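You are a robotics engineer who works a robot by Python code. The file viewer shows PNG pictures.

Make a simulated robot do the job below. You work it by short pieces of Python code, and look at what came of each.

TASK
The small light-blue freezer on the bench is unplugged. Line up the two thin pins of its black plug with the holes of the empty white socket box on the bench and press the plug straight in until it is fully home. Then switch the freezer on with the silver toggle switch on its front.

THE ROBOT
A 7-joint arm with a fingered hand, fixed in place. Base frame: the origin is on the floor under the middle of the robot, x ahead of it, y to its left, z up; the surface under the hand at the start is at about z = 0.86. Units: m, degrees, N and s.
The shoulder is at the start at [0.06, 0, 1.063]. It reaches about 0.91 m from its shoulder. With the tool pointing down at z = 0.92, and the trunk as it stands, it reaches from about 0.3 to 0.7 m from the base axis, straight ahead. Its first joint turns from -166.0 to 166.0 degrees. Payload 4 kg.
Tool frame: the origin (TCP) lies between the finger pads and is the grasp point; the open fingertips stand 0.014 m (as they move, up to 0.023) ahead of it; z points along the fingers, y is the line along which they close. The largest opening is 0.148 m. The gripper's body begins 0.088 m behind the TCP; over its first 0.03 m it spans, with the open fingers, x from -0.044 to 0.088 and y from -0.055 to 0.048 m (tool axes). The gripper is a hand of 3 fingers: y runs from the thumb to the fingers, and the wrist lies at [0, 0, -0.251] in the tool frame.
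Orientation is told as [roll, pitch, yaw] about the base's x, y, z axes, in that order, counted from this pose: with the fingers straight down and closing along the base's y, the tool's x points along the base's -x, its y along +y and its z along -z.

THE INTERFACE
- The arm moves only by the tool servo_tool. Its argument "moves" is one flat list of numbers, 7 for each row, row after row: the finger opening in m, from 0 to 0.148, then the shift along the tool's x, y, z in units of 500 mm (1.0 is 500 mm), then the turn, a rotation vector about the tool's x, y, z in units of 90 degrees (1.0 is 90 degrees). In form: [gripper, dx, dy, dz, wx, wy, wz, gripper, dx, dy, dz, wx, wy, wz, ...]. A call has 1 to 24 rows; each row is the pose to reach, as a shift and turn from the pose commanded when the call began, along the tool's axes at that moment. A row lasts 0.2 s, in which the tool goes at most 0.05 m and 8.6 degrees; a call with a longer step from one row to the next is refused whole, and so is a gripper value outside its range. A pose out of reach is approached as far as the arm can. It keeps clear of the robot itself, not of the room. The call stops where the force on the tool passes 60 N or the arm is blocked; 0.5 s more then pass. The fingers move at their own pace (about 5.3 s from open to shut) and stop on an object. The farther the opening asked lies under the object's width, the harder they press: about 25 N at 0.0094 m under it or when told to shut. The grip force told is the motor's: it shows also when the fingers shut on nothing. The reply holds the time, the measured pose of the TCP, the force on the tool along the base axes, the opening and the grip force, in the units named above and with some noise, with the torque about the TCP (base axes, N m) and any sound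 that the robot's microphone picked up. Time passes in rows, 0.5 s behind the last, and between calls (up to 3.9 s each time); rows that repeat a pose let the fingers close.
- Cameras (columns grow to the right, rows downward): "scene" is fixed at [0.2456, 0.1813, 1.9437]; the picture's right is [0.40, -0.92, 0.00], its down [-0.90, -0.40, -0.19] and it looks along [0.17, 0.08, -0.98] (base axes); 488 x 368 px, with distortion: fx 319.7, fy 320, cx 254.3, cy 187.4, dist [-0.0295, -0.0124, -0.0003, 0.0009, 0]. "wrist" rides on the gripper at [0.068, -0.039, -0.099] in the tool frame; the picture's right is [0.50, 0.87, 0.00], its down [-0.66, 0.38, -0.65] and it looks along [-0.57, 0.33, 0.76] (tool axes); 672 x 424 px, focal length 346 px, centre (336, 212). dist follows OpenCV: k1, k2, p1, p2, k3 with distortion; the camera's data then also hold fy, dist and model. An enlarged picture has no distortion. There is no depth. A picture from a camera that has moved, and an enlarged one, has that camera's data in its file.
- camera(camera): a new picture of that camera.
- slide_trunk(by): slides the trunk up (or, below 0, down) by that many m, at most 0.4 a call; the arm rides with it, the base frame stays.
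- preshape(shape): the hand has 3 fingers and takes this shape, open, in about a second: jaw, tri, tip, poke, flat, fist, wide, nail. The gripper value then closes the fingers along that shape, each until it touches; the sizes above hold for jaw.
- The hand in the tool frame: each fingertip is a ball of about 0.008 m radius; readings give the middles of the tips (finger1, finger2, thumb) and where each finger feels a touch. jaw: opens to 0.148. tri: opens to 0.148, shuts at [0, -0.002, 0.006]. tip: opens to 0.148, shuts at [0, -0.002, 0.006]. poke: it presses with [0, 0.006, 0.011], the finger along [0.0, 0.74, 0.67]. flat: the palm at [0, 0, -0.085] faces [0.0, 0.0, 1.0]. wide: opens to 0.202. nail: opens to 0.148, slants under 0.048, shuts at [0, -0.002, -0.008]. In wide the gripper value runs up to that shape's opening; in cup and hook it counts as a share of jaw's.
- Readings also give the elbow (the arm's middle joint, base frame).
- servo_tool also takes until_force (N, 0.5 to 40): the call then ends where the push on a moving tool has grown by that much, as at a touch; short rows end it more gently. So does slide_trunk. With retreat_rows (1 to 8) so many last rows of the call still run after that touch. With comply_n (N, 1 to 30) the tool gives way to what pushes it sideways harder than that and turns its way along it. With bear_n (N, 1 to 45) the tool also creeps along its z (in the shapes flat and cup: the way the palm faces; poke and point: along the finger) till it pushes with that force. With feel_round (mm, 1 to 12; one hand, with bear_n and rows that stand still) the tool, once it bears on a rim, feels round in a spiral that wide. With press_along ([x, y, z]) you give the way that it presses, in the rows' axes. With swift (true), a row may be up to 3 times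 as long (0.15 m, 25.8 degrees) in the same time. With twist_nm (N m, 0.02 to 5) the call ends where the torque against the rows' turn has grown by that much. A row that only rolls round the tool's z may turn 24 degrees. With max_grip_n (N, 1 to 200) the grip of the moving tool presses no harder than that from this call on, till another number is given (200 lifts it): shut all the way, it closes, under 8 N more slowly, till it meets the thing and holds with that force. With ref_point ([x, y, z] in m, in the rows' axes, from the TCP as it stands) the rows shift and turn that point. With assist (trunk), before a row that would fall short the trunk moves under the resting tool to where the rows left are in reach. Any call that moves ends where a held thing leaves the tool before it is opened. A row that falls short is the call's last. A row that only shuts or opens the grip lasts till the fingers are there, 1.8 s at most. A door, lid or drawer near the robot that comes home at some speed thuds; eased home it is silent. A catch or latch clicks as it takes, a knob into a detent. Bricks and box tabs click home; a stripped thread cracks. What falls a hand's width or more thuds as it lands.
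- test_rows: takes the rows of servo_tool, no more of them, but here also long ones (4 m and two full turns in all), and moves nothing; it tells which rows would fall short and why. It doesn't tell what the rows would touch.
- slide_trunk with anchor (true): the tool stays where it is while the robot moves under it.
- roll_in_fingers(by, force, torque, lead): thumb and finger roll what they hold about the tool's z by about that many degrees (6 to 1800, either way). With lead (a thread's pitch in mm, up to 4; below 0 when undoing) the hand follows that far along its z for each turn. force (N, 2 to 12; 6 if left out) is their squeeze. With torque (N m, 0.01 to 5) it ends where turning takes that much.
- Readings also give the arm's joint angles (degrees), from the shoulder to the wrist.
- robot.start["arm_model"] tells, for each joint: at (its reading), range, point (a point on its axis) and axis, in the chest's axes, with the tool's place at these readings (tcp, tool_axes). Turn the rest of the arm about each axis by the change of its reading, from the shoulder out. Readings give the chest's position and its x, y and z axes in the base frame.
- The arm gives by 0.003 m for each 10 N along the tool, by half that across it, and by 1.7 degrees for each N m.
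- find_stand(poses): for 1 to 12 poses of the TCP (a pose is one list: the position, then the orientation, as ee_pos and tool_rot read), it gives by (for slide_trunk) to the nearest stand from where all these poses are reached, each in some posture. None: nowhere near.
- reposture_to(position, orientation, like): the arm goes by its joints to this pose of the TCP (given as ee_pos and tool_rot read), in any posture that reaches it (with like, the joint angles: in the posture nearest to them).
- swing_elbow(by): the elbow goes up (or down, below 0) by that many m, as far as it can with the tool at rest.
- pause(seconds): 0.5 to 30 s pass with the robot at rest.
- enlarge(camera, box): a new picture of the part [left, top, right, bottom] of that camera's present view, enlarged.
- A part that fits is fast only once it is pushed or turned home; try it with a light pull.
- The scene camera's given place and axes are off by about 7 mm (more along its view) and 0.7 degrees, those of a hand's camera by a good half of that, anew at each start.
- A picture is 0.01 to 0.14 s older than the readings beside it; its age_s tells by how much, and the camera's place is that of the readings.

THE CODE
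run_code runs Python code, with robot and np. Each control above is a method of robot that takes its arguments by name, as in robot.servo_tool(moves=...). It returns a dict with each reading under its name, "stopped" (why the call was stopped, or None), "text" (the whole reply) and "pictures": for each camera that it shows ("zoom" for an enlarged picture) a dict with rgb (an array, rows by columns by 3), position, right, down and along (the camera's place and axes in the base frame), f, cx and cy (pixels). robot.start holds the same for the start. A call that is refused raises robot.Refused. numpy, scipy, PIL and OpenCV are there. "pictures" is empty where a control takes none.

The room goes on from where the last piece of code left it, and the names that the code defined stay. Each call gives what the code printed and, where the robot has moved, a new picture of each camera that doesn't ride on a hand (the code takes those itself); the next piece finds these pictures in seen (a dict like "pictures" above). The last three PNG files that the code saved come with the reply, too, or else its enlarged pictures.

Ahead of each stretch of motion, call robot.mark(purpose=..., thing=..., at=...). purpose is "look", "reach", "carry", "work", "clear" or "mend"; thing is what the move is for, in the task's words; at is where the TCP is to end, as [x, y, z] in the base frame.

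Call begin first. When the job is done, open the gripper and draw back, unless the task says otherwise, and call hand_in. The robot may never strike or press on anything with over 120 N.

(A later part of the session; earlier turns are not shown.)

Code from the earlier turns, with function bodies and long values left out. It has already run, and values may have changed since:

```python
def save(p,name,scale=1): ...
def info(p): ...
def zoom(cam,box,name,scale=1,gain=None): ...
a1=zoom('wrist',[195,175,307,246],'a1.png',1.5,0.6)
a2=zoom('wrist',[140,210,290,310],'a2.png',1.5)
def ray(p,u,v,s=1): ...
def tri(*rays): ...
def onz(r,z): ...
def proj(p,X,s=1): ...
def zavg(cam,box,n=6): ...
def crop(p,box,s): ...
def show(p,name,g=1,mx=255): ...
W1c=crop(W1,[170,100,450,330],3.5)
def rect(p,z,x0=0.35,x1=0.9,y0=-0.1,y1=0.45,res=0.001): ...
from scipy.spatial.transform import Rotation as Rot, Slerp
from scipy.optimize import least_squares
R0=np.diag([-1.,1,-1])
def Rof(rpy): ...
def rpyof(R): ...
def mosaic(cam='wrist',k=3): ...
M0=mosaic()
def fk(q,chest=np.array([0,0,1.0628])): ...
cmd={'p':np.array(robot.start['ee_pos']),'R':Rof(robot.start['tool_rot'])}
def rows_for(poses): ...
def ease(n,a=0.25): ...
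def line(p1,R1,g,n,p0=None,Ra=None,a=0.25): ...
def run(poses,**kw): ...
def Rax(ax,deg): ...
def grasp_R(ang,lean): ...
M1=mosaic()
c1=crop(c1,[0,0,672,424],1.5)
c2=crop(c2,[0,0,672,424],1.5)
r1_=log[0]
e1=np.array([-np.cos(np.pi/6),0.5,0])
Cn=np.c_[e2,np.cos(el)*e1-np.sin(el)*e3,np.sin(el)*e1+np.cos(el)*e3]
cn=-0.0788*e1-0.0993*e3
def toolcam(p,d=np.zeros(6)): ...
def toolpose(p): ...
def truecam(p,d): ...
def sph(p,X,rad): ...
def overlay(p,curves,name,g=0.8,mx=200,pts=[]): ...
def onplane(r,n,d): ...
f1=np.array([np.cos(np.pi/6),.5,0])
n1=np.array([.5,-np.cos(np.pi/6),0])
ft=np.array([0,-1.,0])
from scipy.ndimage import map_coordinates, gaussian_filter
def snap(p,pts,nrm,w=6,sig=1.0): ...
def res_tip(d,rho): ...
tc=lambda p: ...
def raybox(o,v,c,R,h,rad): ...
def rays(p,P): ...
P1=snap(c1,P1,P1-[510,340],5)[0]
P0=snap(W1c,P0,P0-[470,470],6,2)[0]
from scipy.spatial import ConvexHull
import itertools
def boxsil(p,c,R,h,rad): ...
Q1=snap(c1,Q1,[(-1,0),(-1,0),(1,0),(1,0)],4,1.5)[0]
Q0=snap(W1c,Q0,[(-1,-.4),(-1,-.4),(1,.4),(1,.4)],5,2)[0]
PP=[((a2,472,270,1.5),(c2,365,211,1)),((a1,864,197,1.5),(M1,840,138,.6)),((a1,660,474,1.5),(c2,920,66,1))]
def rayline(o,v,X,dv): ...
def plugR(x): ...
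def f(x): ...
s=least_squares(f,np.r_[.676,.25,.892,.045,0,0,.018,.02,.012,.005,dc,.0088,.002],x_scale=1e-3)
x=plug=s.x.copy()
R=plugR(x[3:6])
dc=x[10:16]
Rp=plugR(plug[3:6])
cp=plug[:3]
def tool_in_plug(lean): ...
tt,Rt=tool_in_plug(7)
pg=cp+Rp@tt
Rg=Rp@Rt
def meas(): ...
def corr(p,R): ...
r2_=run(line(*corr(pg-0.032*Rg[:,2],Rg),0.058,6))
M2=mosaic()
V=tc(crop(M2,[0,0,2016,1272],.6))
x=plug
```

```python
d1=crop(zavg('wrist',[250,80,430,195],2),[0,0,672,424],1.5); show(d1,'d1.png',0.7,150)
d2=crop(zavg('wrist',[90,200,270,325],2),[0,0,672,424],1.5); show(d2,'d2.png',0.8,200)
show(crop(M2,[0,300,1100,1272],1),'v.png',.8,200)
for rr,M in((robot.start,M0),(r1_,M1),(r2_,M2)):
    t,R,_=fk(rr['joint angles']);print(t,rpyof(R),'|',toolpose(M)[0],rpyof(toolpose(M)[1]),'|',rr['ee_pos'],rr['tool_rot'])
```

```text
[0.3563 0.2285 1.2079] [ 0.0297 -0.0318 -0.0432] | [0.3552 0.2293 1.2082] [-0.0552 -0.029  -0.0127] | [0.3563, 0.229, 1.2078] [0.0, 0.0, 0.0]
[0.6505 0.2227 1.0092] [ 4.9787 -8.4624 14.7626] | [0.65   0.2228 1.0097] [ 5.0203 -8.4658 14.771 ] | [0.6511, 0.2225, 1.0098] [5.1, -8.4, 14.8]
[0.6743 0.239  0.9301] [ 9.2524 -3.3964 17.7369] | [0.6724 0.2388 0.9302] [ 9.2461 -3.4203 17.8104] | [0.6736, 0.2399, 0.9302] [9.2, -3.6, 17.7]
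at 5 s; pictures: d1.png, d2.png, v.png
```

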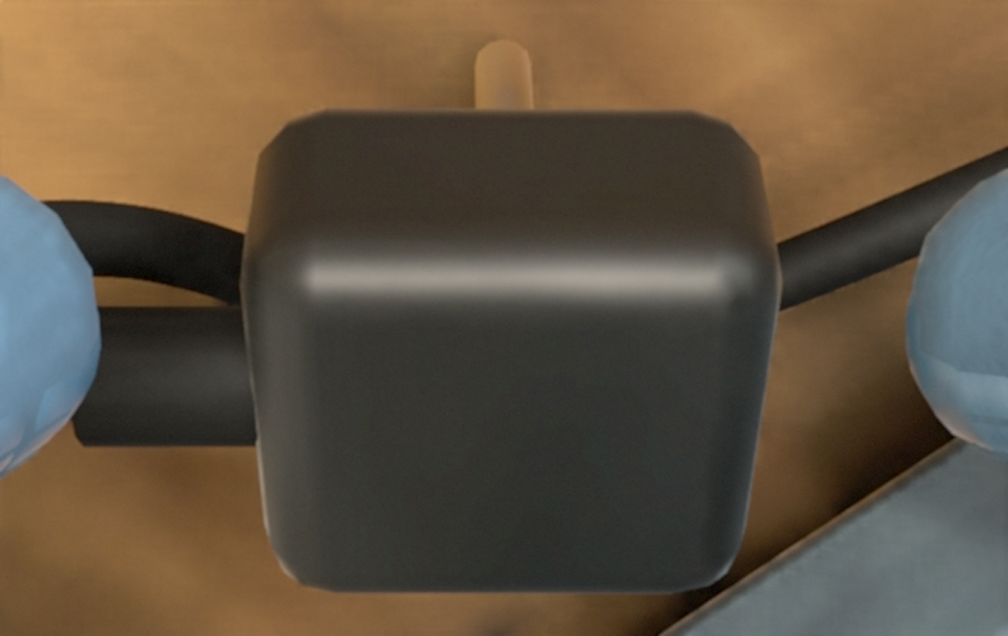

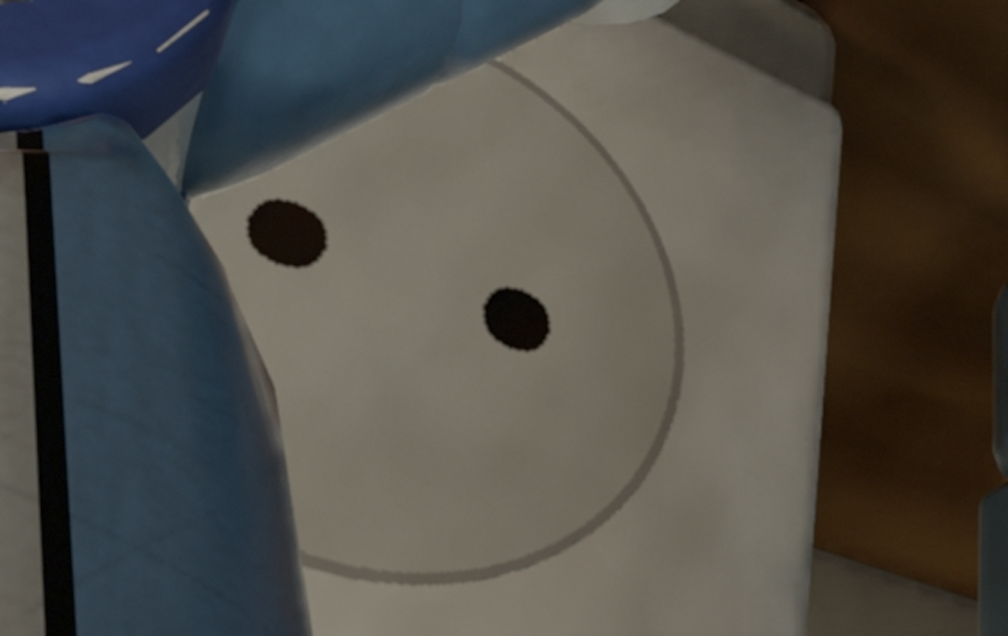

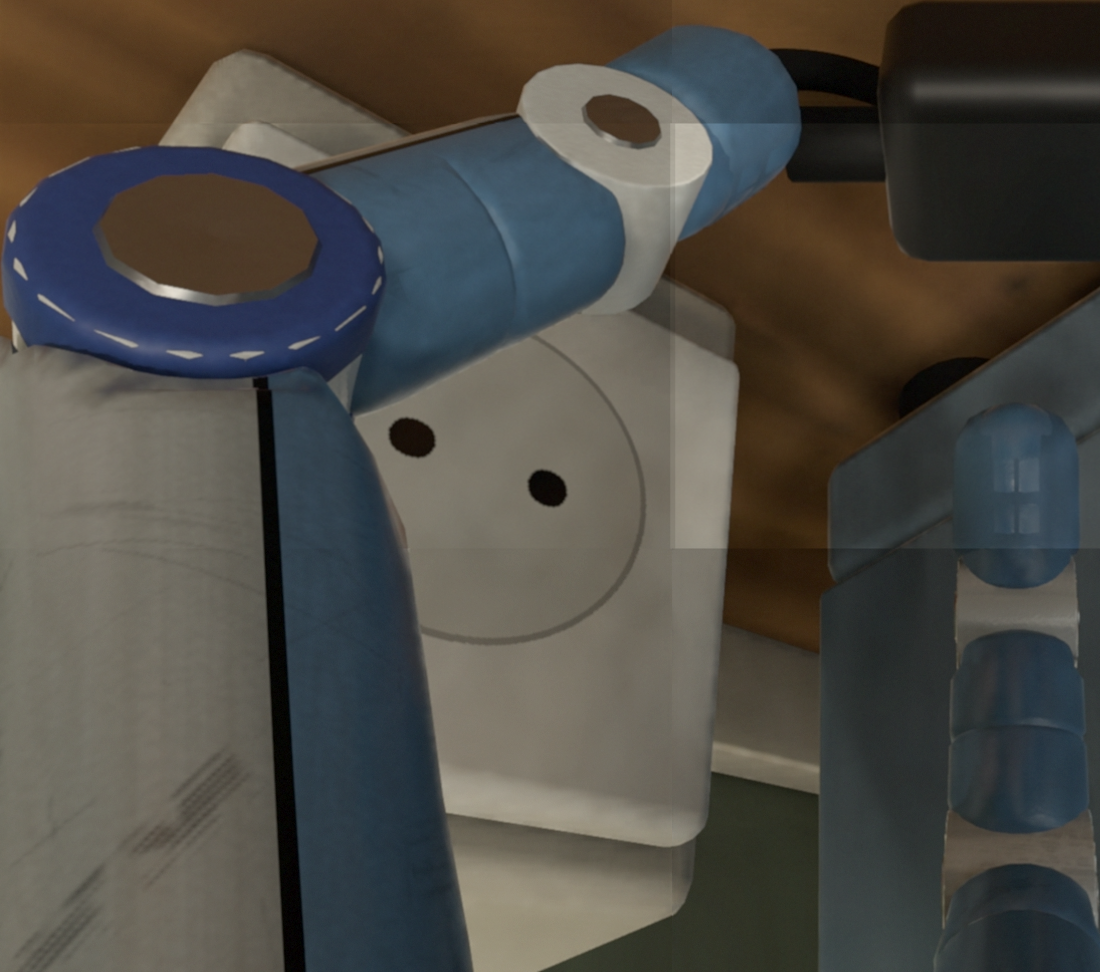

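```python
def blob(p,uv,rad):
    g=np.array(p['rgb'],float).mean(2);u,v=uv
    for it in range(3):
        Y,X=np.mgrid[:g.shape[0],:g.shape[1]];m=(X-u)**2+(Y-v)**2<rad**2
        lo,hi=np.percentile(g[m],3),np.percentile(g[m],80);w=np.clip(((lo+hi)/2-g)/(hi-lo)*4+.5,0,1)*m
        u,v=(w*X).sum()/w.sum(),(w*Y).sum()/w.sum()
    return np.array([u,v])
def ridge(p,pts,c,w=5):
    g=gaussian_filter(np.array(p['rgb'],float).mean(2),1.5);out=[]
    for x in np.array(pts,float):
        n=x-c;n/=np.linalg.norm(n);s=np.arange(-w,w+.01,.2);P=x+np.outer(s,n)
        pr=map_coordinates(g,[P[:,1],P[:,0]],order=1);wt=np.clip((pr.min()+pr.max())/2-pr,0,None);out.append(x+n*(wt@s)/wt.sum())
    return np.array(out)
def prior(rr,M):
    t1,Ra,_=fk(rr['joint angles'],np.array([0,0,rr['chest position'][2]]));t2,Rb=toolpose(M)
    return (0.5*t1+t2+np.array(rr['ee_pos']))/2.5,Rot.from_matrix([Ra,Rb,Rof(rr['tool_rot'])]).mean().as_matrix()
views=[prior(robot.start,M0),prior(r1_,M1),prior(r2_,M2)]
def dirs(p,P):
    P=np.atleast_2d(P);d=np.c_[(P[:,0]-p['cx'])/p['f'],(P[:,1]-p['cy'])/p['f'],np.ones(len(P))];return d/np.linalg.norm(d,axis=1)[:,None]
P2=np.array([(340,110),(420,110),(600,111),(685,111),(725,124),(760,165),(773,230),(776,330),(765,430),(750,520),(730,570),(690,591),(520,591),(340,591),(297,582),(268,535),(259,470),(247,220),(257,160),(290,123)])
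P2=snap(d1,P2,P2-[510,340],5)[0];Q2=snap(d1,[(476,70),(475,98),(532,70),(533,98)],[(-1,0),(-1,0),(1,0),(1,0)],4,1.5)[0]
obs_box=[(0,dirs(W1c,P0),.0003),(1,dirs(c1,P1),.0002),(2,dirs(d1,P2),.0002)]
obs_pin=[(0,dirs(W1c,Q0),.0003),(1,dirs(c1,Q1),.0002),(2,dirs(d1,Q2),.0002)]
obs_hole=[(0,+1,dirs(a2,blob(a2,(472/1.5,270/1.5),14))),(0,-1,dirs(a2,blob(a2,(397/1.5,245/1.5),14))),(1,+1,dirs(c2,blob(c2,(365,211),24))),(2,+1,dirs(d2,blob(d2,(517,319),55))),(2,-1,dirs(d2,blob(d2,(287,233),55)))]
obs_ring=[(0,dirs(a2,ridge(a2,np.array([(330,245),(350,200),(415,179),(480,195),(525,235),(536,275),(510,322),(445,341),(385,326),(345,290)])/1.5,np.array([434,258])/1.5,4))),
(1,dirs(c2,ridge(c2,[(432,145),(455,195),(464,250),(450,300),(415,331),(360,342),(300,333),(260,316)],np.array([320,190])))),
(2,dirs(d2,ridge(d2,[(510,70),(580,130),(640,205),(672,285),(678,370),(660,450),(610,519),(540,560),(440,579),(330,564)],np.array([420,300]),9)))]
obs_lm=[[(0,dirs(a1,np.array([660,474])/1.5)),(1,dirs(c2,[920,66])),(2,dirs(M2,[1016,585]))]]
def campose(vp,d): return vp[0]+vp[1]@(cn+d[:3]),vp[1]@Rot.from_rotvec(d[3:]).as_matrix()@Cn
def unpack(x):
    return dict(d=x[:6],rho=x[6],cp=x[7:10],Rp=plugR(x[10:13]),h=x[13:16],rad=x[16],pr=x[17],sc=x[18:21],Rs=Rax([0,0,1],x[21]*1000),sp=x[22],ring=x[23],
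        vp=[(views[i][0]+x[24+6*i:27+6*i],Rot.from_rotvec(x[27+6*i:30+6*i]).as_matrix()@views[i][1]) for i in range(len(views))])
def fba(x):
    U=unpack(x);C=[campose(v,U['d']) for v in U['vp']];out=[]
    def rr(i,D): return np.tile(C[i][0],(len(D),1)),D@C[i][1].T
    for i,D,sg in obs_box: out.append(raybox(*rr(i,D),U['cp'],U['Rp'],U['h'],U['rad'])/sg)
    for i,D,sg in obs_pin: out.append((rayline(*rr(i,D),U['cp']+U['Rp']@[-U['sp'],0,0],U['Rp'][:,2])-U['pr'])/sg)
    for i,sgn,D in obs_hole:
        o,v=rr(i,D);X=U['sc']+U['Rs'][:,1]*sgn*U['sp']-o[0];out.append(np.cross(X/np.linalg.norm(X),v[0])/.0005)
    for i,D in obs_ring:
        o,v=rr(i,D);n=U['Rs'][:,0];t=((U['sc']-o)@n)/(v@n);out.append((np.linalg.norm(o+v*t[:,None]-U['sc'],axis=1)-U['ring'])/(.001*t))
    for L in obs_lm:
        rs=[(C[i][0],C[i][1]@D[0]) for i,D in L];X,_=tri(*rs)
        for o,v in rs: out.append(np.cross(X-o,v)/.0004)
    out+=[res_tip(U['d'],U['rho']),U['d'][:3]/.004,U['d'][3:]/np.radians(.3),(x[24:24+6*len(views)].reshape(-1,6)/np.r_[[.0004]*3,[np.radians(.06)]*3]).ravel()]
    return np.concatenate(out)
x0=np.r_[dc,.0088,plug[:10],.0024,.744,.2127,.931,0,.0095,.025,np.zeros(18)]
s=least_squares(fba,x0,x_scale=1e-3);xb=s.x;print(np.round(xb*1000,2));print(np.round(1000*np.sqrt(np.diag(np.linalg.inv(s.jac.T@s.jac))),2));print(np.round(s.fun,1))
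U=unpack(xb);print(U['vp'][2][0],'plug in tool',U['vp'][2][1].T@(U['cp']-U['vp'][2][0]))
```

```text
[ -5.56   1.14   5.34  -5.76   2.78  -1.56   8.81 676.32 250.39 890.57
  48.52  -0.52   6.28  17.75  19.8   11.69   5.98   2.43 748.58 215.02
 925.64   0.12   9.43  24.64   0.09   0.08   0.11   0.25  -0.3    0.1
  -0.63  -0.04  -0.41   0.09   0.62   0.11   0.54  -0.04   0.3   -0.23
  -0.29   0.02]
[0.3  0.31 0.55 2.34 1.52 1.65 0.19 0.45 0.51 0.72 0.3  0.54 0.27 0.15
 0.09 0.18 0.25 0.06 0.75 0.51 0.84 0.35 0.07 0.12 0.39 0.38 0.39 0.99
 0.97 0.96 0.29 0.28 0.31 0.97 0.99 0.94 0.32 0.32 0.33 1.   1.01 0.99]
[ 0.2  0.  -0.7  0.5  0.2 -0.3 -0.1 -0.2 -0.1 -0.1 -0.2  0.1 -0.1 -0.2
 -0.3 -0.6 -0.2 -1.1  0.8 -0.6 -0.6  0.5 -0.1 -0.2 -0.6 -0.4  0.1 -1.1
  0.5  0.9 -0.9  0.5  0.2  0.1 -0.1 -0.3 -0.4 -1.1  0.6 -0.3  0.3 -0.
  0.6  0.3  0.2  0.2 -0.3  0.2  0.  -0.6  0.7  0.3  1.1  0.4 -0.1 -0.2
  0.3  0.5  1.  -0.6 -0.1  0.3  0.3  0.  -0.1  0.1 -0.  -0.2 -0.4 -0.1
  0.4  0.3 -0.2  0.  -0.  -0.3 -0.1 -0.2 -0.2 -0.2  0.1 -0.2 -0.  -0.2
  0.1 -0.2 -0.  -0.1 -0.1 -0.3 -0.2 -0.6 -0.7 -0.6 -0.4 -0.2 -0.3 -0.3
 -0.3 -0.2 -0.3 -0.2  0.2  0.2 -0.1  0.   0.   0.6  0.3  0.1 -0.1  0.1
  0.2  0.7 -0.1 -0.3 -0.1  0.1  0.2  0.1 -0.6  0.4 -0.1  0.6 -0.5 -0.1
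  0.8  0.6  0.7  0.5  0.2  0.  -0.2  0.2  0.1  0.1  0.2 -0.4 -0.3  0.
 -0.  -0.7 -0.6 -0.1 -0.1 -0.3  0.3  0.3 -0.5 -0.7 -0.6 -0.5 -0.3 -0.2
  0.1  0.3  0.1  0.  -0.  -0.1 -0.1  0.   0.2 -0.1  0.6  0.5 -0.4  0.2
  0.1 -1.4  0.3  1.3 -1.1  0.5 -0.3  0.2  0.2  0.3  0.2 -0.3  0.1 -1.6
 -0.1 -1.   0.1  0.6  0.1  1.4 -0.1  0.7 -0.2 -0.3  0. ]
[0.6738 0.2393 0.9305] plug in tool [-0.0034  0.0033  0.0412]
at 5 s; pictures: none, as the robot has not moved
```

```python
dc=U['d']
for M,pts in[(M2,[(987,345),(1000,305),(1040,279),(1100,269),(1160,275),(1195,300),(1203,335),(1185,370),(1090,394),(1020,387),(995,368)]),(M1,[(1002,345),(1018,303),(1060,276),(1120,266),(1180,273),(1110,393),(1035,385),(1010,368)])]:
    X=np.array([onplane(ray(toolcam(M,dc),*uv,.6),n1,.0087) for uv in pts]);P=np.c_[X@f1,X[:,2]]
    s_=least_squares(lambda c:np.linalg.norm(P-c[:2],axis=1)-c[2],[.06,-.046,.01]);print(s_.x)
for q4 in(2,10,15,20,25,33): 
    P=fk([0,60,0,q4,0,80,0])[2];print(q4,np.linalg.norm(P[5]-P[1]))
cp,Rp=U['cp'],U['Rp']
def tool_in_plug(lean,lc=0,up=0):
    Rt=Rax([1,0,0],lc)@Rax([0,-1,0],lean)@Rax([0,0,1],-30)@R0
    rr=0.031;mid=Rt@(-0.5*rr*e1+[0,0,.006]);f2=Rt@(rr*e1+[0,0,.006])
    return np.array([0.026-f2[0],-mid[1],up-mid[2]]),Rt
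for la,lc in[(7,0),(7,2),(7,3),(8,3)]:
    tt,Rt=tool_in_plug(la,lc,.0005);pg=cp+Rp@tt;Rg=Rp@Rt
    print(la,lc,np.linalg.norm(pg-.251*Rg[:,2]-[.061,0,1.063]),robot.test_rows(moves=rows_for([(pg,Rg,.058)]))['text'][:30],'knuckle',tt+Rt@(.058*f1+[0,0,-.046]),[round((tt+Rt@(.031*d_+[0,0,.006]))[2],4) for d_ in(f1,e1,ft)])
```

```text
[ 0.0587 -0.0439  0.0088]
[ 0.06   -0.0445  0.0088]
2 0.6612587014165098
10 0.6639355961788295
15 0.6639668824737
20 0.66273476153072
25 0.6602415815118289
33 0.6536422472926371
7 0 0.6491674248438732 every row is in reach
fingerti knuckle [-0.0399  0.0502  0.0505] [np.float64(0.0005), np.float64(0.0062), np.float64(0.0005)]
7 2 0.6535086701488898 every row is in reach
fingerti knuckle [-0.0399  0.0485  0.0522] [np.float64(0.0014), np.float64(0.0062), np.float64(-0.0004)]
7 3 0.6556926469432173 every row is in reach
fingerti knuckle [-0.0399  0.0475  0.053 ] [np.float64(0.0019), np.float64(0.0062), np.float64(-0.0009)]
8 3 0.6519126565113977 every row is in reach
fingerti knuckle [-0.0407  0.0476  0.0527] [np.float64(0.0019), np.float64(0.007), np.float64(-0.0009)]
at 5 s; pictures: scene
```

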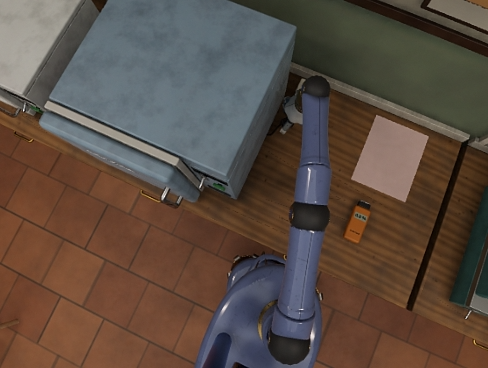

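```python
tt,Rt=tool_in_plug(7,2,.0005);pg=cp+Rp@tt;Rg=Rp@Rt
tnow,Rnow=U['vp'][2]
robot.mark(purpose='reach',thing='black plug',at=pg.round(3).tolist())
r3_=run(line(pg+cmd['p']-tnow,cmd['R']@Rnow.T@Rg,0.054,5))
M3=mosaic();vp3=prior(r3_,M3);print(vp3[0],pg,rpyof(vp3[1]),rpyof(Rg))
def withpose(p,vp,d=None):
    q=dict(p);o,C=campose(vp,dc if d is None else d);q['position']=o;q['right'],q['down'],q['along']=C.T;return q
V=withpose(crop(zavg('wrist',[196,95,476,271],2),[0,0,672,424],1.7),vp3);e3_=V
overlay(V,[boxsil(V,cp,Rp,U['h'],U['rad'])],'v.png')
```

```text
time_s: 6.6
ee_pos: [0.6729, 0.2452, 0.8986]
tool_rot: [10.9, -2.0, 17.9]
force: [-0.7, -0.3, 0.2]
moment: [-0.02, -0.02, -0.01]
gripper_width: 0.0547
gripper_force: 0.0
shape: jaw
fingertips: [[0.0301, 0.0168, 0.0064], [-0.0306, 0.0172, 0.0062], [0.0001, -0.0356, 0.0061]]
joint angles: [-15.3, 67.7, 9.5, 31.1, 2.0, 79.3, -89.8]
elbow: [0.3734, 0.0886, 1.1583]
joints allow a turn about the tool's z of: [270.0, -90.0]
trunk travel left (down, up): [-0.498, 0.092]
chest position: [0.0011, -0.0006, 1.0628]
chest axes: [[1.0, 0.0, 0.0], [0.0, 1.0, 0.0], [0.0, 0.0, 1.0]]
stopped: None  cmd [0.6734 0.2458 0.8992] [10.9277 -2.1478 17.9983]
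pose sd [0. 0. 0.] [0. 0. 0.]
[0.6728 0.2455 0.899 ] [0.6735 0.2454 0.8988] [10.8238 -2.0224 17.9561] [10.9326 -2.302  17.8256]
at 7 s; pictures: scene, v.png
```

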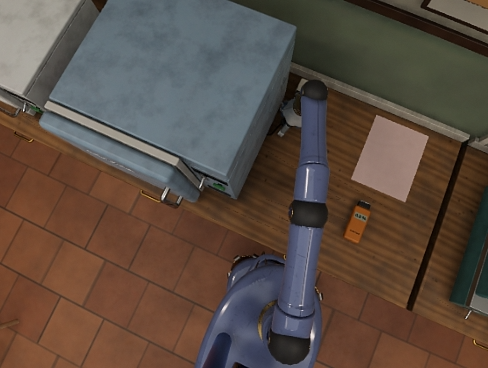

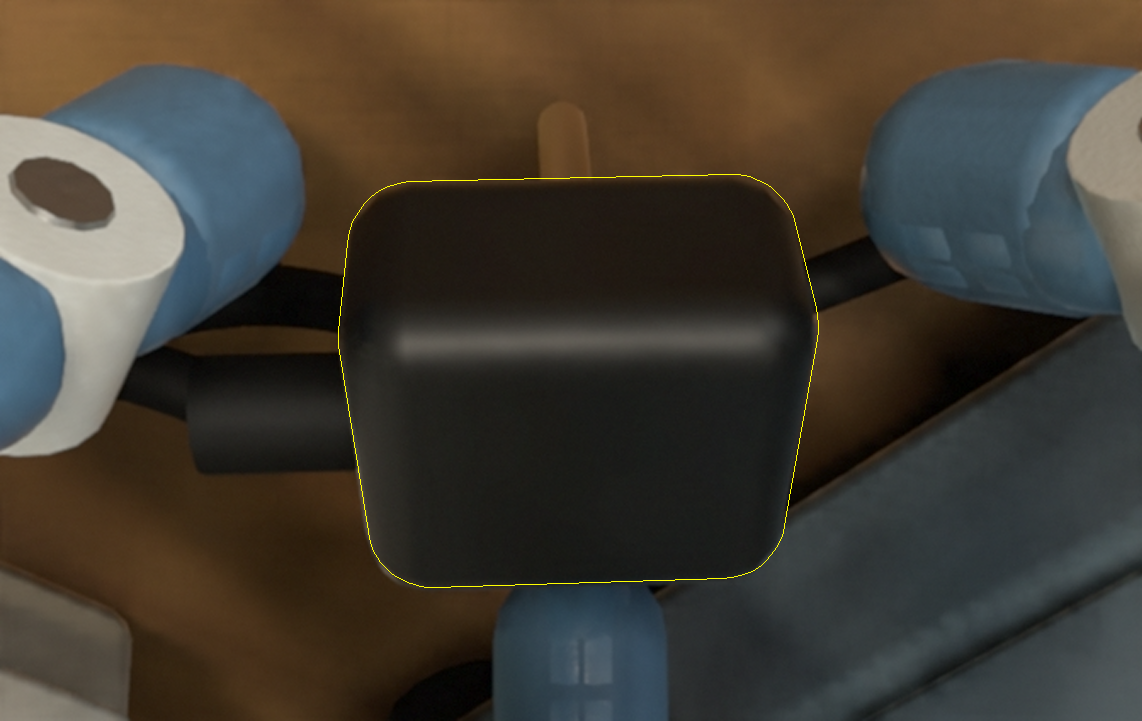

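```python
r4_=run([(cmd['p'],cmd['R'],0.032)]*3)
M4=mosaic();vp4=prior(r4_,M4)
V=withpose(crop(zavg('wrist',[196,95,476,271],2),[0,0,672,424],1.7),vp4);e4_=V
overlay(V,[boxsil(V,cp,Rp,U['h'],U['rad'])],'v.png')
```

```text
time_s: 7.8
ee_pos: [0.6729, 0.2454, 0.8982]
tool_rot: [10.9, -2.0, 17.9]
force: [-0.1, -0.7, 0.5]
mean force: [-0.08, -0.25, 0.05]
moment: [0.01, 0.0, -0.01]
gripper_width: 0.0451
gripper_force: 25.6
shape: jaw
fingertips: [[0.0241, 0.0148, 0.005], [-0.0228, 0.0127, 0.0054], [-0.0002, -0.0284, 0.0052]]
touch: [[0.0217, 0.0109, 0.005], [-0.0187, 0.011, 0.0037], [0.0012, -0.0235, 0.0052]]
joint angles: [-15.3, 67.7, 9.5, 31.2, 2.0, 79.3, -89.8]
elbow: [0.3734, 0.0886, 1.1583]
joints allow a turn about the tool's z of: [270.0, -90.0]
trunk travel left (down, up): [-0.498, 0.092]
chest position: [0.0013, -0.0004, 1.0628]
chest axes: [[1.0, 0.0, -0.0002], [0.0, 1.0, -0.0002], [0.0002, 0.0002, 1.0]]
stopped: None  cmd [0.6734 0.2458 0.8992] [10.9277 -2.1478 17.9983]
pose sd [0. 0. 0.] [0. 0. 0.]
at 8 s; pictures: scene, v.png
```

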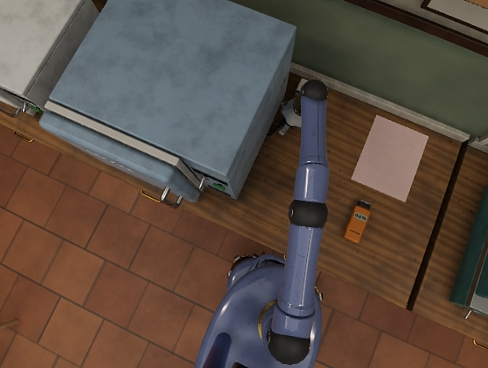

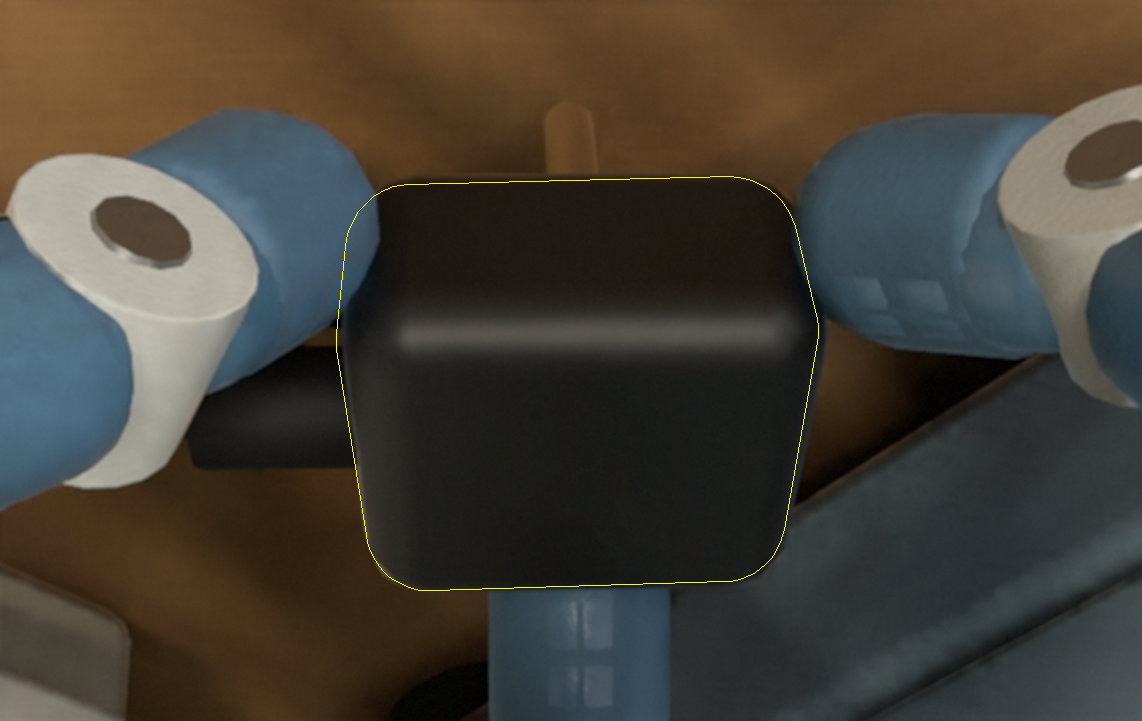

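```python
hP,radP=U['h'],U['rad']
def fit_inhand(V,c0,Rin,name=None,w=14):
    T=toolcam(V,dc);c,R=c0.copy(),Rin.copy()
    for it in range(2):
        E=[]  # silhouette edges of the rounded box, clear of the fingers
        hh=hP-radP
        for t in np.linspace(-.9,.9,9): 
            if abs(t)>.3:E.append(([-hh[0],t*hh[1],-hh[2]],[0,1,0]))
            if abs(t)>.7:E.append(([hh[0],t*hh[1],hh[2]],[0,1,0]))
        for t in(-.3,0,.3):E.append(([hh[0],t*hh[1],hh[2]],[0,1,0]))
        for t in(-.8,-.6,-.4,-.2,0):E.append(([t*hh[0],hh[1],hh[2]],[1,0,0]))
        for t in(.5,.7,.9):E.append(([t*hh[0],-hh[1],hh[2]],[1,0,0]))
        P=[];N=[]
        for X,dv in E:
            X=c+R@X;n=np.cross(X-T['position'],R@dv);n/=np.linalg.norm(n);n*=np.sign(n@(X-c))
            a=proj(T,X+n*radP);P.append(a);N.append(a-proj(T,X))
        P=snap(T,P,N,w if it==0 else 5,1.5)[0]
        Q=[];NQ=[]
        for z in(.012,.014,.016):
            X=c+R@[-U['sp'],0,-hP[2]-z];n=np.cross(X-T['position'],R[:,2]);n/=np.linalg.norm(n)
            for sg in(1,-1): a=proj(T,X+sg*n*U['pr']);Q.append(a);NQ.append(a-proj(T,X))
        Q=snap(T,Q,NQ,w if it==0 else 5,1.5)[0]
        A=rays(T,P);B=rays(T,Q)
        def f(x):
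            R2=Rot.from_rotvec(x[3:]).as_matrix()@Rin;c2_=c0+x[:3]
            return np.r_[raybox(*A,c2_,R2,hP,radP)/.00012,(rayline(*B,c2_+R2@[-U['sp'],0,0],R2[:,2])-U['pr'])/.00012,x[:3]/.001,x[3:]/np.radians(1.5)]
        s=least_squares(f,np.zeros(6)+1e-5,x_scale=1e-3,loss='soft_l1');R=Rot.from_rotvec(s.x[3:]).as_matrix()@Rin;c=c0+s.x[:3]
    print('shift(plug axes)',Rin.T@s.x[:3]*1000,'rot',np.degrees(Rin.T@s.x[3:]),np.round(s.fun,1))
    if name: overlay(T,[boxsil(T,c,R,hP,radP),sph(T,c+R@[-U['sp'],0,-hP[2]-.019],U['pr'])],name,.7,170,np.r_[P,Q])
    return c,R
ch3,Rh3=fit_inhand(e3_,vp3[1].T@(cp-vp3[0]),vp3[1].T@Rp,'v0.png')
ch,Rh=fit_inhand(e4_,ch3,Rh3,'v.png')
sc=U['sc'];Rps=np.c_[[0,1,0],[0,0,-1],[-1,0,0]].astype(float);print(np.linalg.det(Rps))
def tool_for(gap,Rpl=Rps):
    c=sc+Rpl[:,2]*(gap+.019+hP[2]);R=Rpl@Rh.T;return c-R@ch,R
p_pre,R_ins=tool_for(0.014);print(p_pre,rpyof(R_ins))
def bez(P,s):
    P=np.array(P,float)
    while len(P)>1:P=P[:-1]*(1-s)+P[1:]*s
    return P[0]
rv=Rot.from_matrix(cmd['R'].T@R_ins).as_rotvec();print(np.degrees(np.linalg.norm(rv)))
n=19;ss=ease(n,.2);sr=np.r_[0,ease(n-1,.2)]
path=[(bez([cmd['p'],cmd['p']+[-.005,-.012,.05],p_pre+[-.03,0,.02],p_pre],a),cmd['R']@Rot.from_rotvec(rv*b).as_matrix(),0.032) for a,b in zip(ss,sr)]
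def handpts(r=.031,rk=.056):
    H=[]
    for d_ in(f1,e1,ft): H+=[(r*d_+[0,0,.006],.009),((r+.015)*d_+[0,0,-.012],.011),(rk*d_+[0,0,-.045],.012),(.03*d_+[0,0,-.1],.025)]
    return H+[(cn,.025),(np.array([0,0,-.13]),.045),(np.array([0,0,-.19]),.045),(np.array([0,0,-.251]),.045)]
for p,R,g in path:
    H=handpts()+[(ch+Rh@[sg*.0095,0,-.031],.0) for sg in(1,-1)]
    X=np.array([p+R@h for h,_ in H]);rad=np.array([r for _,r in H])
    print(p,'zmin %.3f ymax %.3f xmax %.3f cord %.3f'%((X[:,2]-rad).min(),(X[:,1]+rad).max(),(X[:,0]+rad).max(),np.linalg.norm(p+R@(ch+Rh@[0,-.033,0])-[.61,.297,.889])))
print(robot.test_rows(moves=rows_for(path))['text'])
```

```text
shift(plug axes) [ 0.0967 -0.3141  0.2639] rot [0.2704 2.1682 0.243 ] [ 0.3 -0.7 -0.9 -0.9  0.2  0.4 -0.1 -0.4 -0.3  0.4  0.  -0.2 -0.4 -0.3
  1.1  0.9 -0.   0.1  0.7 -0.1  0.3  0.1  0.1  0.1 -0.3 -0.3 -0.2 -0.3
  0.6  1.4 -0.1]
shift(plug axes) [-1.6821  0.4074  1.613 ] rot [ 0.1569 -1.3223 -0.8893] [ 0.4 -0.6 -0.1 -0.1  0.6 -0.  -0.5 -0.9  0.3  0.5  0.5 -0.5 -1.   0.4
  0.8  0.8 -0.2  0.1  0.5 -0.2  0.2 -0.2  0.   0.2 -0.6  1.5 -0.3 -1.8
 -0.5 -0.8  0.6]
1.0
[0.6974 0.2105 0.9254] [-88.0287 -29.4443  96.5493]
103.40264639711091
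[0.6733 0.2455 0.9005] zmin 0.863 ymax 0.290 xmax 0.724 cord 0.114
[0.6729 0.2445 0.9043] zmin 0.867 ymax 0.289 xmax 0.722 cord 0.115
[0.6724 0.2428 0.91  ] zmin 0.872 ymax 0.289 xmax 0.719 cord 0.116
[0.6717 0.2403 0.917 ] zmin 0.879 ymax 0.289 xmax 0.713 cord 0.119
[0.6711 0.2374 0.9235] zmin 0.886 ymax 0.289 xmax 0.705 cord 0.123
[0.6708 0.2343 0.9287] zmin 0.892 ymax 0.289 xmax 0.701 cord 0.127
[0.6708 0.2312 0.9328] zmin 0.898 ymax 0.289 xmax 0.698 cord 0.131
[0.6711 0.2281 0.9359] zmin 0.902 ymax 0.288 xmax 0.698 cord 0.135
[0.6718 0.2251 0.9379] zmin 0.906 ymax 0.287 xmax 0.699 cord 0.138
[0.6729 0.2222 0.939 ] zmin 0.905 ymax 0.286 xmax 0.703 cord 0.141
[0.6745 0.2195 0.9392] zmin 0.902 ymax 0.285 xmax 0.707 cord 0.143
[0.6767 0.2171 0.9386] zmin 0.898 ymax 0.283 xmax 0.711 cord 0.144
[0.6794 0.2149 0.9373] zmin 0.893 ymax 0.281 xmax 0.715 cord 0.145
[0.6827 0.2131 0.9353] zmin 0.889 ymax 0.279 xmax 0.720 cord 0.145
[0.6867 0.2118 0.9326] zmin 0.883 ymax 0.277 xmax 0.724 cord 0.145
[0.6909 0.2109 0.9297] zmin 0.876 ymax 0.275 xmax 0.729 cord 0.144
[0.6944 0.2106 0.9274] zmin 0.870 ymax 0.273 xmax 0.732 cord 0.144
[0.6966 0.2105 0.9259] zmin 0.867 ymax 0.272 xmax 0.734 cord 0.143
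[0.6974 0.2105 0.9254] zmin 0.867 ymax 0.272 xmax 0.735 cord 0.143
every row is in reach
fingertips at the last pose, as now bent (base frame): [[0.703, 0.197, 0.9], [0.699, 0.237, 0.925], [0.705, 0.197, 0.951]]
at 8 s; pictures: scene, v0.png, v.png
```

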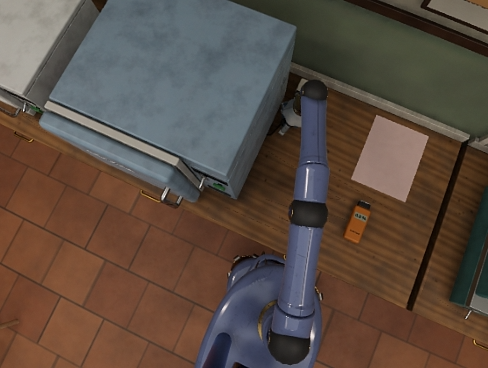

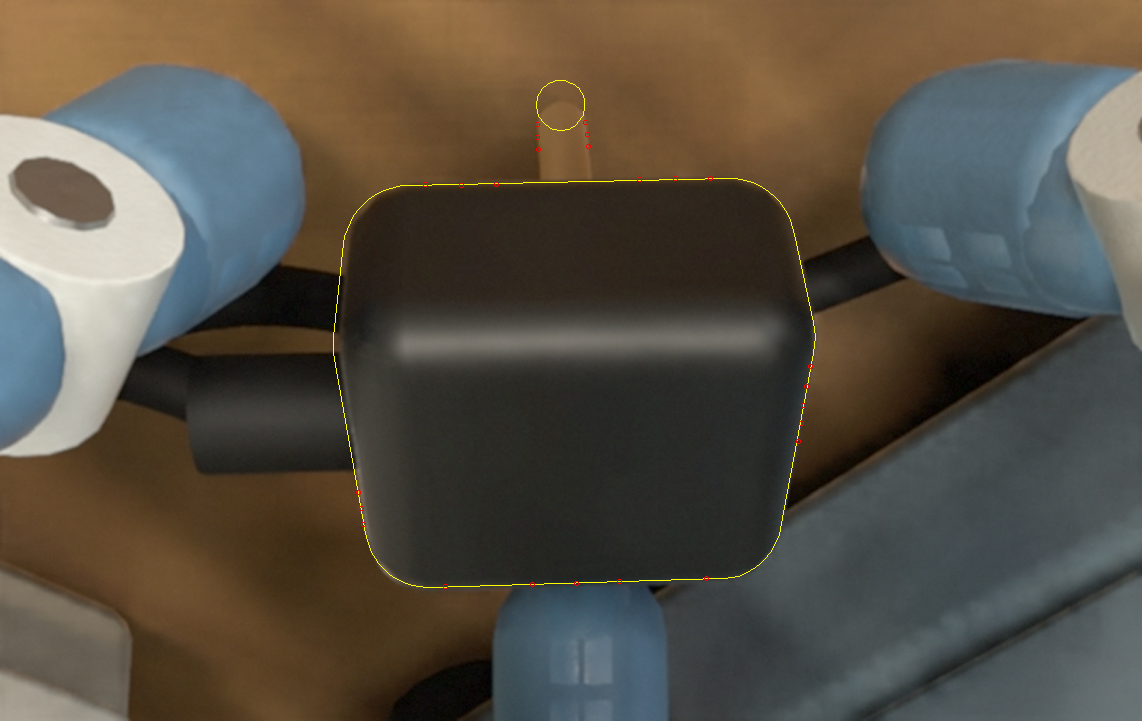

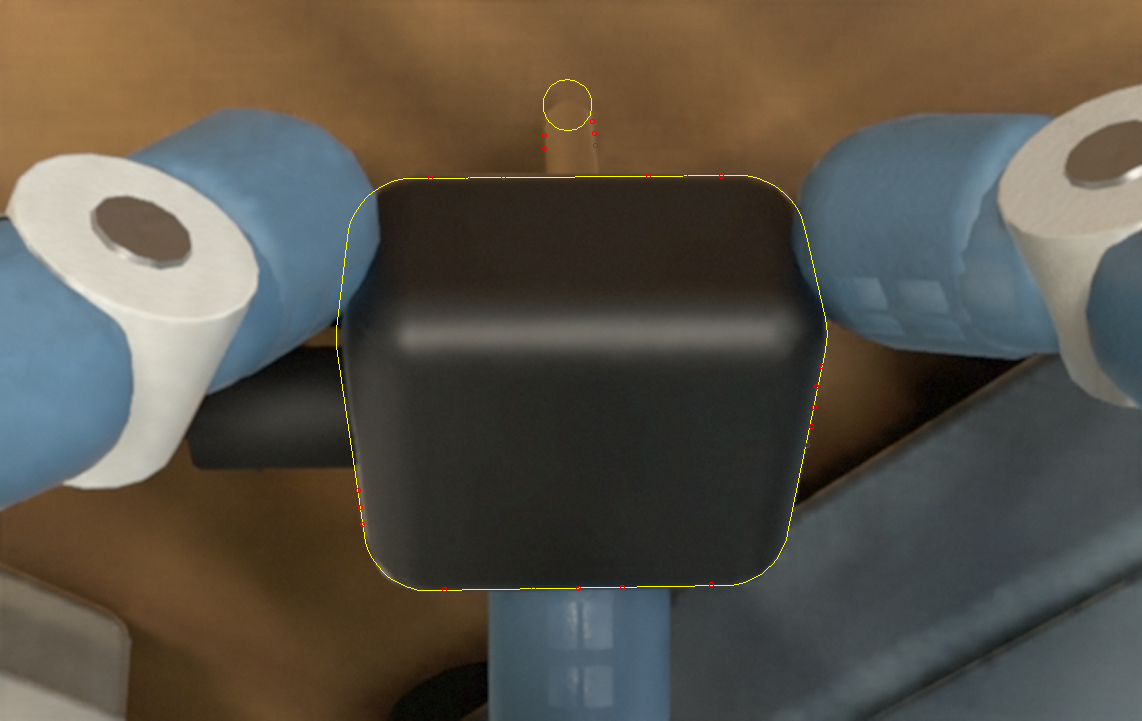

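```python
path=[(bez([cmd['p'],cmd['p']+[-.005,-.02,.05],p_pre+[-.03,0,.022],p_pre+[0,0,.001]],a),cmd['R']@Rot.from_rotvec(rv*b).as_matrix(),0.032) for a,b in zip(ss,sr)]
robot.mark(purpose='carry',thing='black plug',at=p_pre.round(3).tolist())
r5_=run(path)
M5=mosaic();vp5=prior(r5_,M5);print(vp5[0],rpyof(vp5[1]))
V=withpose(crop(zavg('wrist',[196,50,476,226],2),[0,0,672,424],1.7),vp5);e5_=V
show(V,'v.png',.8,220);show(crop(M5,[0,0,2016,1272],.6),'v0.png',.8,200)
```

```text
time_s: 11.9
ee_pos: [0.6955, 0.2102, 0.9272]
tool_rot: [-87.4, -29.2, 96.5]
force: [-2.3, 1.3, -2.1]
moment: [-0.09, 0.04, 0.1]
gripper_width: 0.0452
gripper_force: 25.4
shape: jaw
fingertips: [[0.0243, 0.0142, 0.0044], [-0.0231, 0.0134, 0.0038], [-0.0002, -0.0284, 0.0052]]
touch: [[0.0223, 0.0105, 0.0054], [-0.0191, 0.0106, 0.0049], [0.0018, -0.0256, 0.0044]]
joint angles: [-78.7, 99.4, -76.4, 108.8, 21.4, -40.6, -73.0]
elbow: [0.1581, 0.3191, 0.9966]
joints allow a turn about the tool's z of: [360.0, -130.0]
trunk travel left (down, up): [-0.498, 0.092]
chest position: [0.0007, 0.0007, 1.0619]
chest axes: [[1.0, -0.0001, 0.0], [0.0001, 1.0, -0.0005], [0.0, 0.0005, 1.0]]
stopped: None  cmd [0.6974 0.2105 0.9264] [-88.0287 -29.4443  96.5493]
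pose sd [0. 0. 0.] [0. 0. 0.]
[0.6954 0.2105 0.9273] [-87.5289 -29.2016  96.5374]
at 12 s; pictures: scene, v.png, v0.png
```

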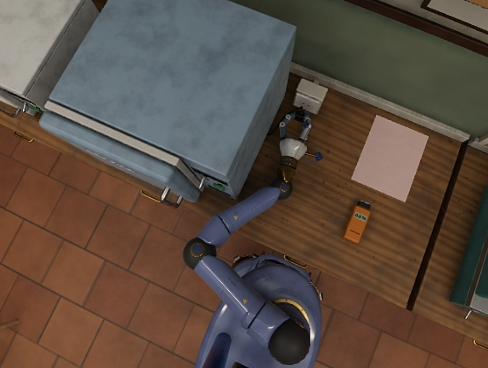

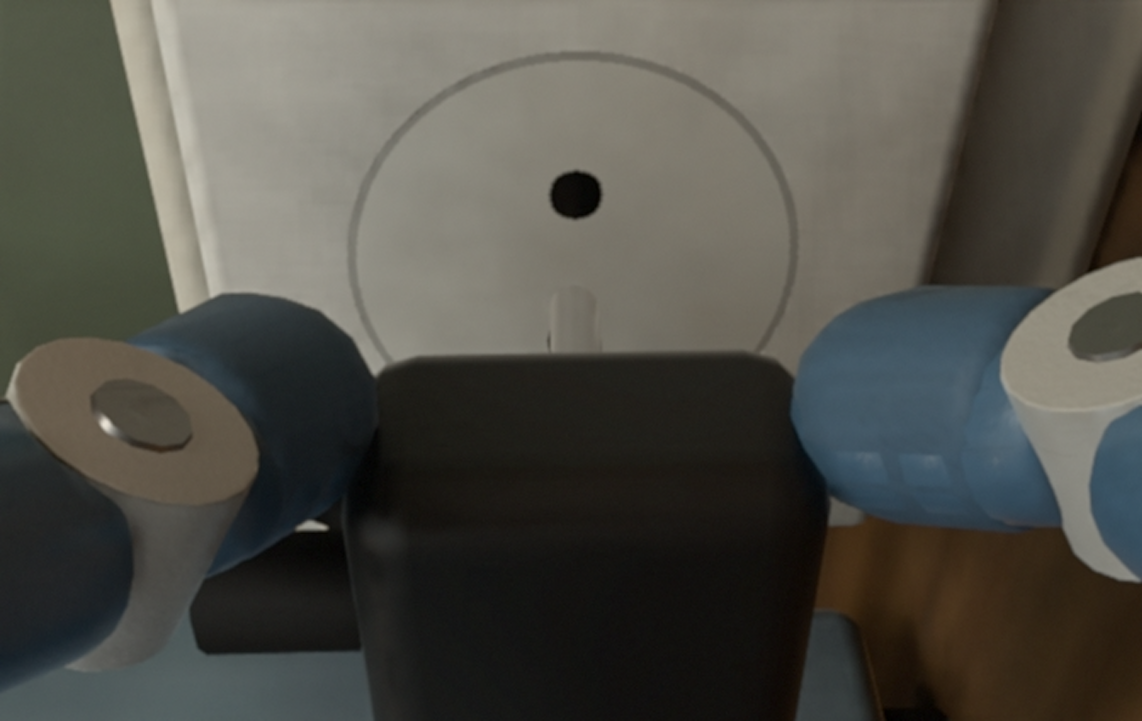

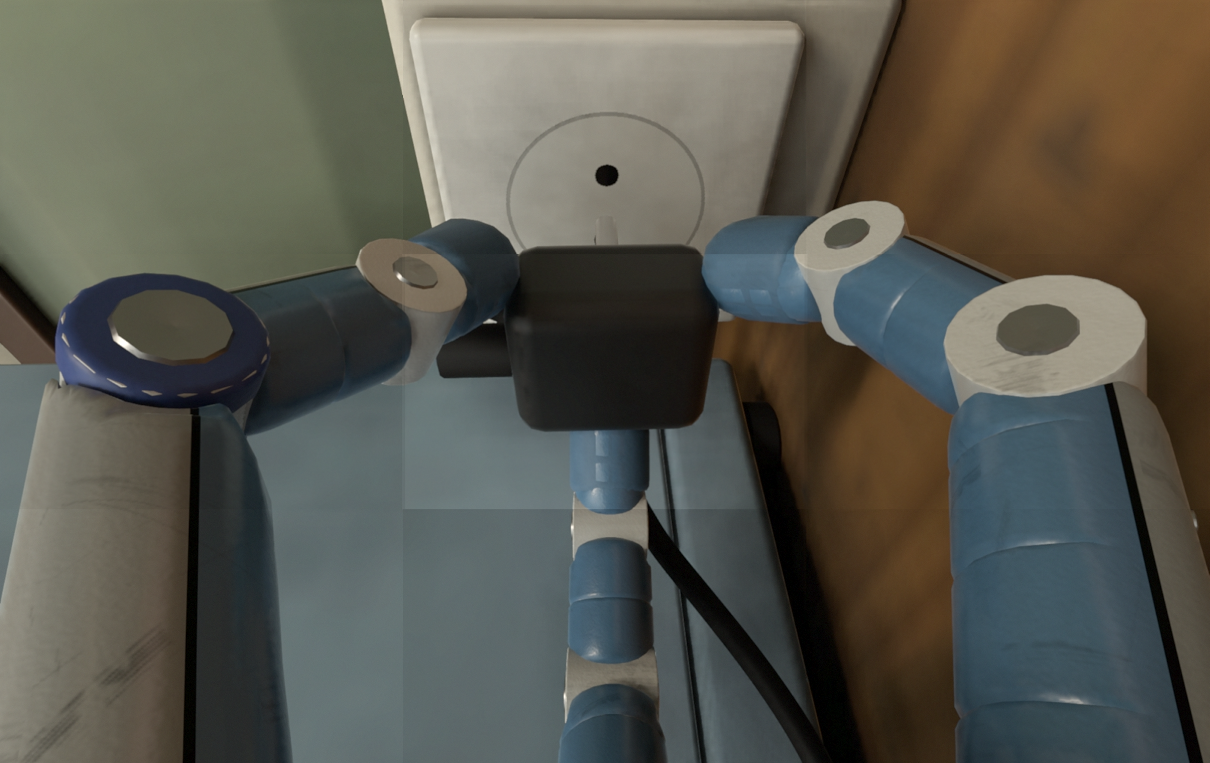

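```python
r6_=robot.pause(seconds=0.5);print(r6_['text'])
g1=crop(zavg('scene',[170,130,330,270],1),[0,0,488,372],2);show(g1,'v.png',.8,200)
g2=crop(zavg('scene',[250,78,340,160],2),[0,0,488,372],2);show(g2,'v0.png',.8,200)
P=fk(r6_['joint angles'])[2];print(P)
def segd(a,b,c):
    t=np.clip((c-a)@(b-a)/((b-a)@(b-a)),0,1);return np.linalg.norm(a+t*(b-a)-c)
V0=withpose(M0,U['vp'][0]);corner=onplane(ray(V0,1392,690),[0,1,0],.2985);print(corner,onplane(ray(V0,1168,160),[0,1,0],.2985))
print(segd(P[4,:2],P[5,:2],corner[:2]))
```

```text
time_s: 12.5
ee_pos: [0.6955, 0.2104, 0.9276]
tool_rot: [-87.8, -29.2, 96.6]
force: [-3.0, 0.6, -3.1]
mean force: [-2.64, 1.09, -2.43]
moment: [-0.09, 0.02, 0.11]
gripper_width: 0.0453
gripper_force: 25.0
shape: jaw
fingertips: [[0.0243, 0.0142, 0.0044], [-0.0231, 0.0134, 0.0038], [-0.0002, -0.0284, 0.0052]]
touch: [[0.022, 0.0107, 0.0055], [-0.019, 0.0114, 0.0044], [0.0024, -0.0241, 0.0049]]
joint angles: [-78.7, 99.6, -76.5, 108.8, 21.8, -40.5, -73.1]
elbow: [0.1631, 0.3193, 0.998]
trunk travel left (down, up): [-0.498, 0.092]
chest position: [0.0007, 0.0007, 1.0619]
chest axes: [[1.0, 0.0, 0.0], [0.0, 1.0, -0.0004], [0.0, 0.0004, 1.0]]
[[ 0.06   -0.0001  0.9011]
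 [ 0.06   -0.0001  1.063 ]
 [ 0.0796  0.0975  1.0462]
 [ 0.1596  0.317   0.9985]
 [ 0.2636  0.2931  0.973 ]
 [ 0.4469  0.1769  0.9369]
 [ 0.5162  0.1863  0.9346]]
[0.3594 0.2985 1.1868] [0.3615 0.2985 0.9151]
0.055842421069237334
at 13 s; pictures: scene, v.png, v0.png
```

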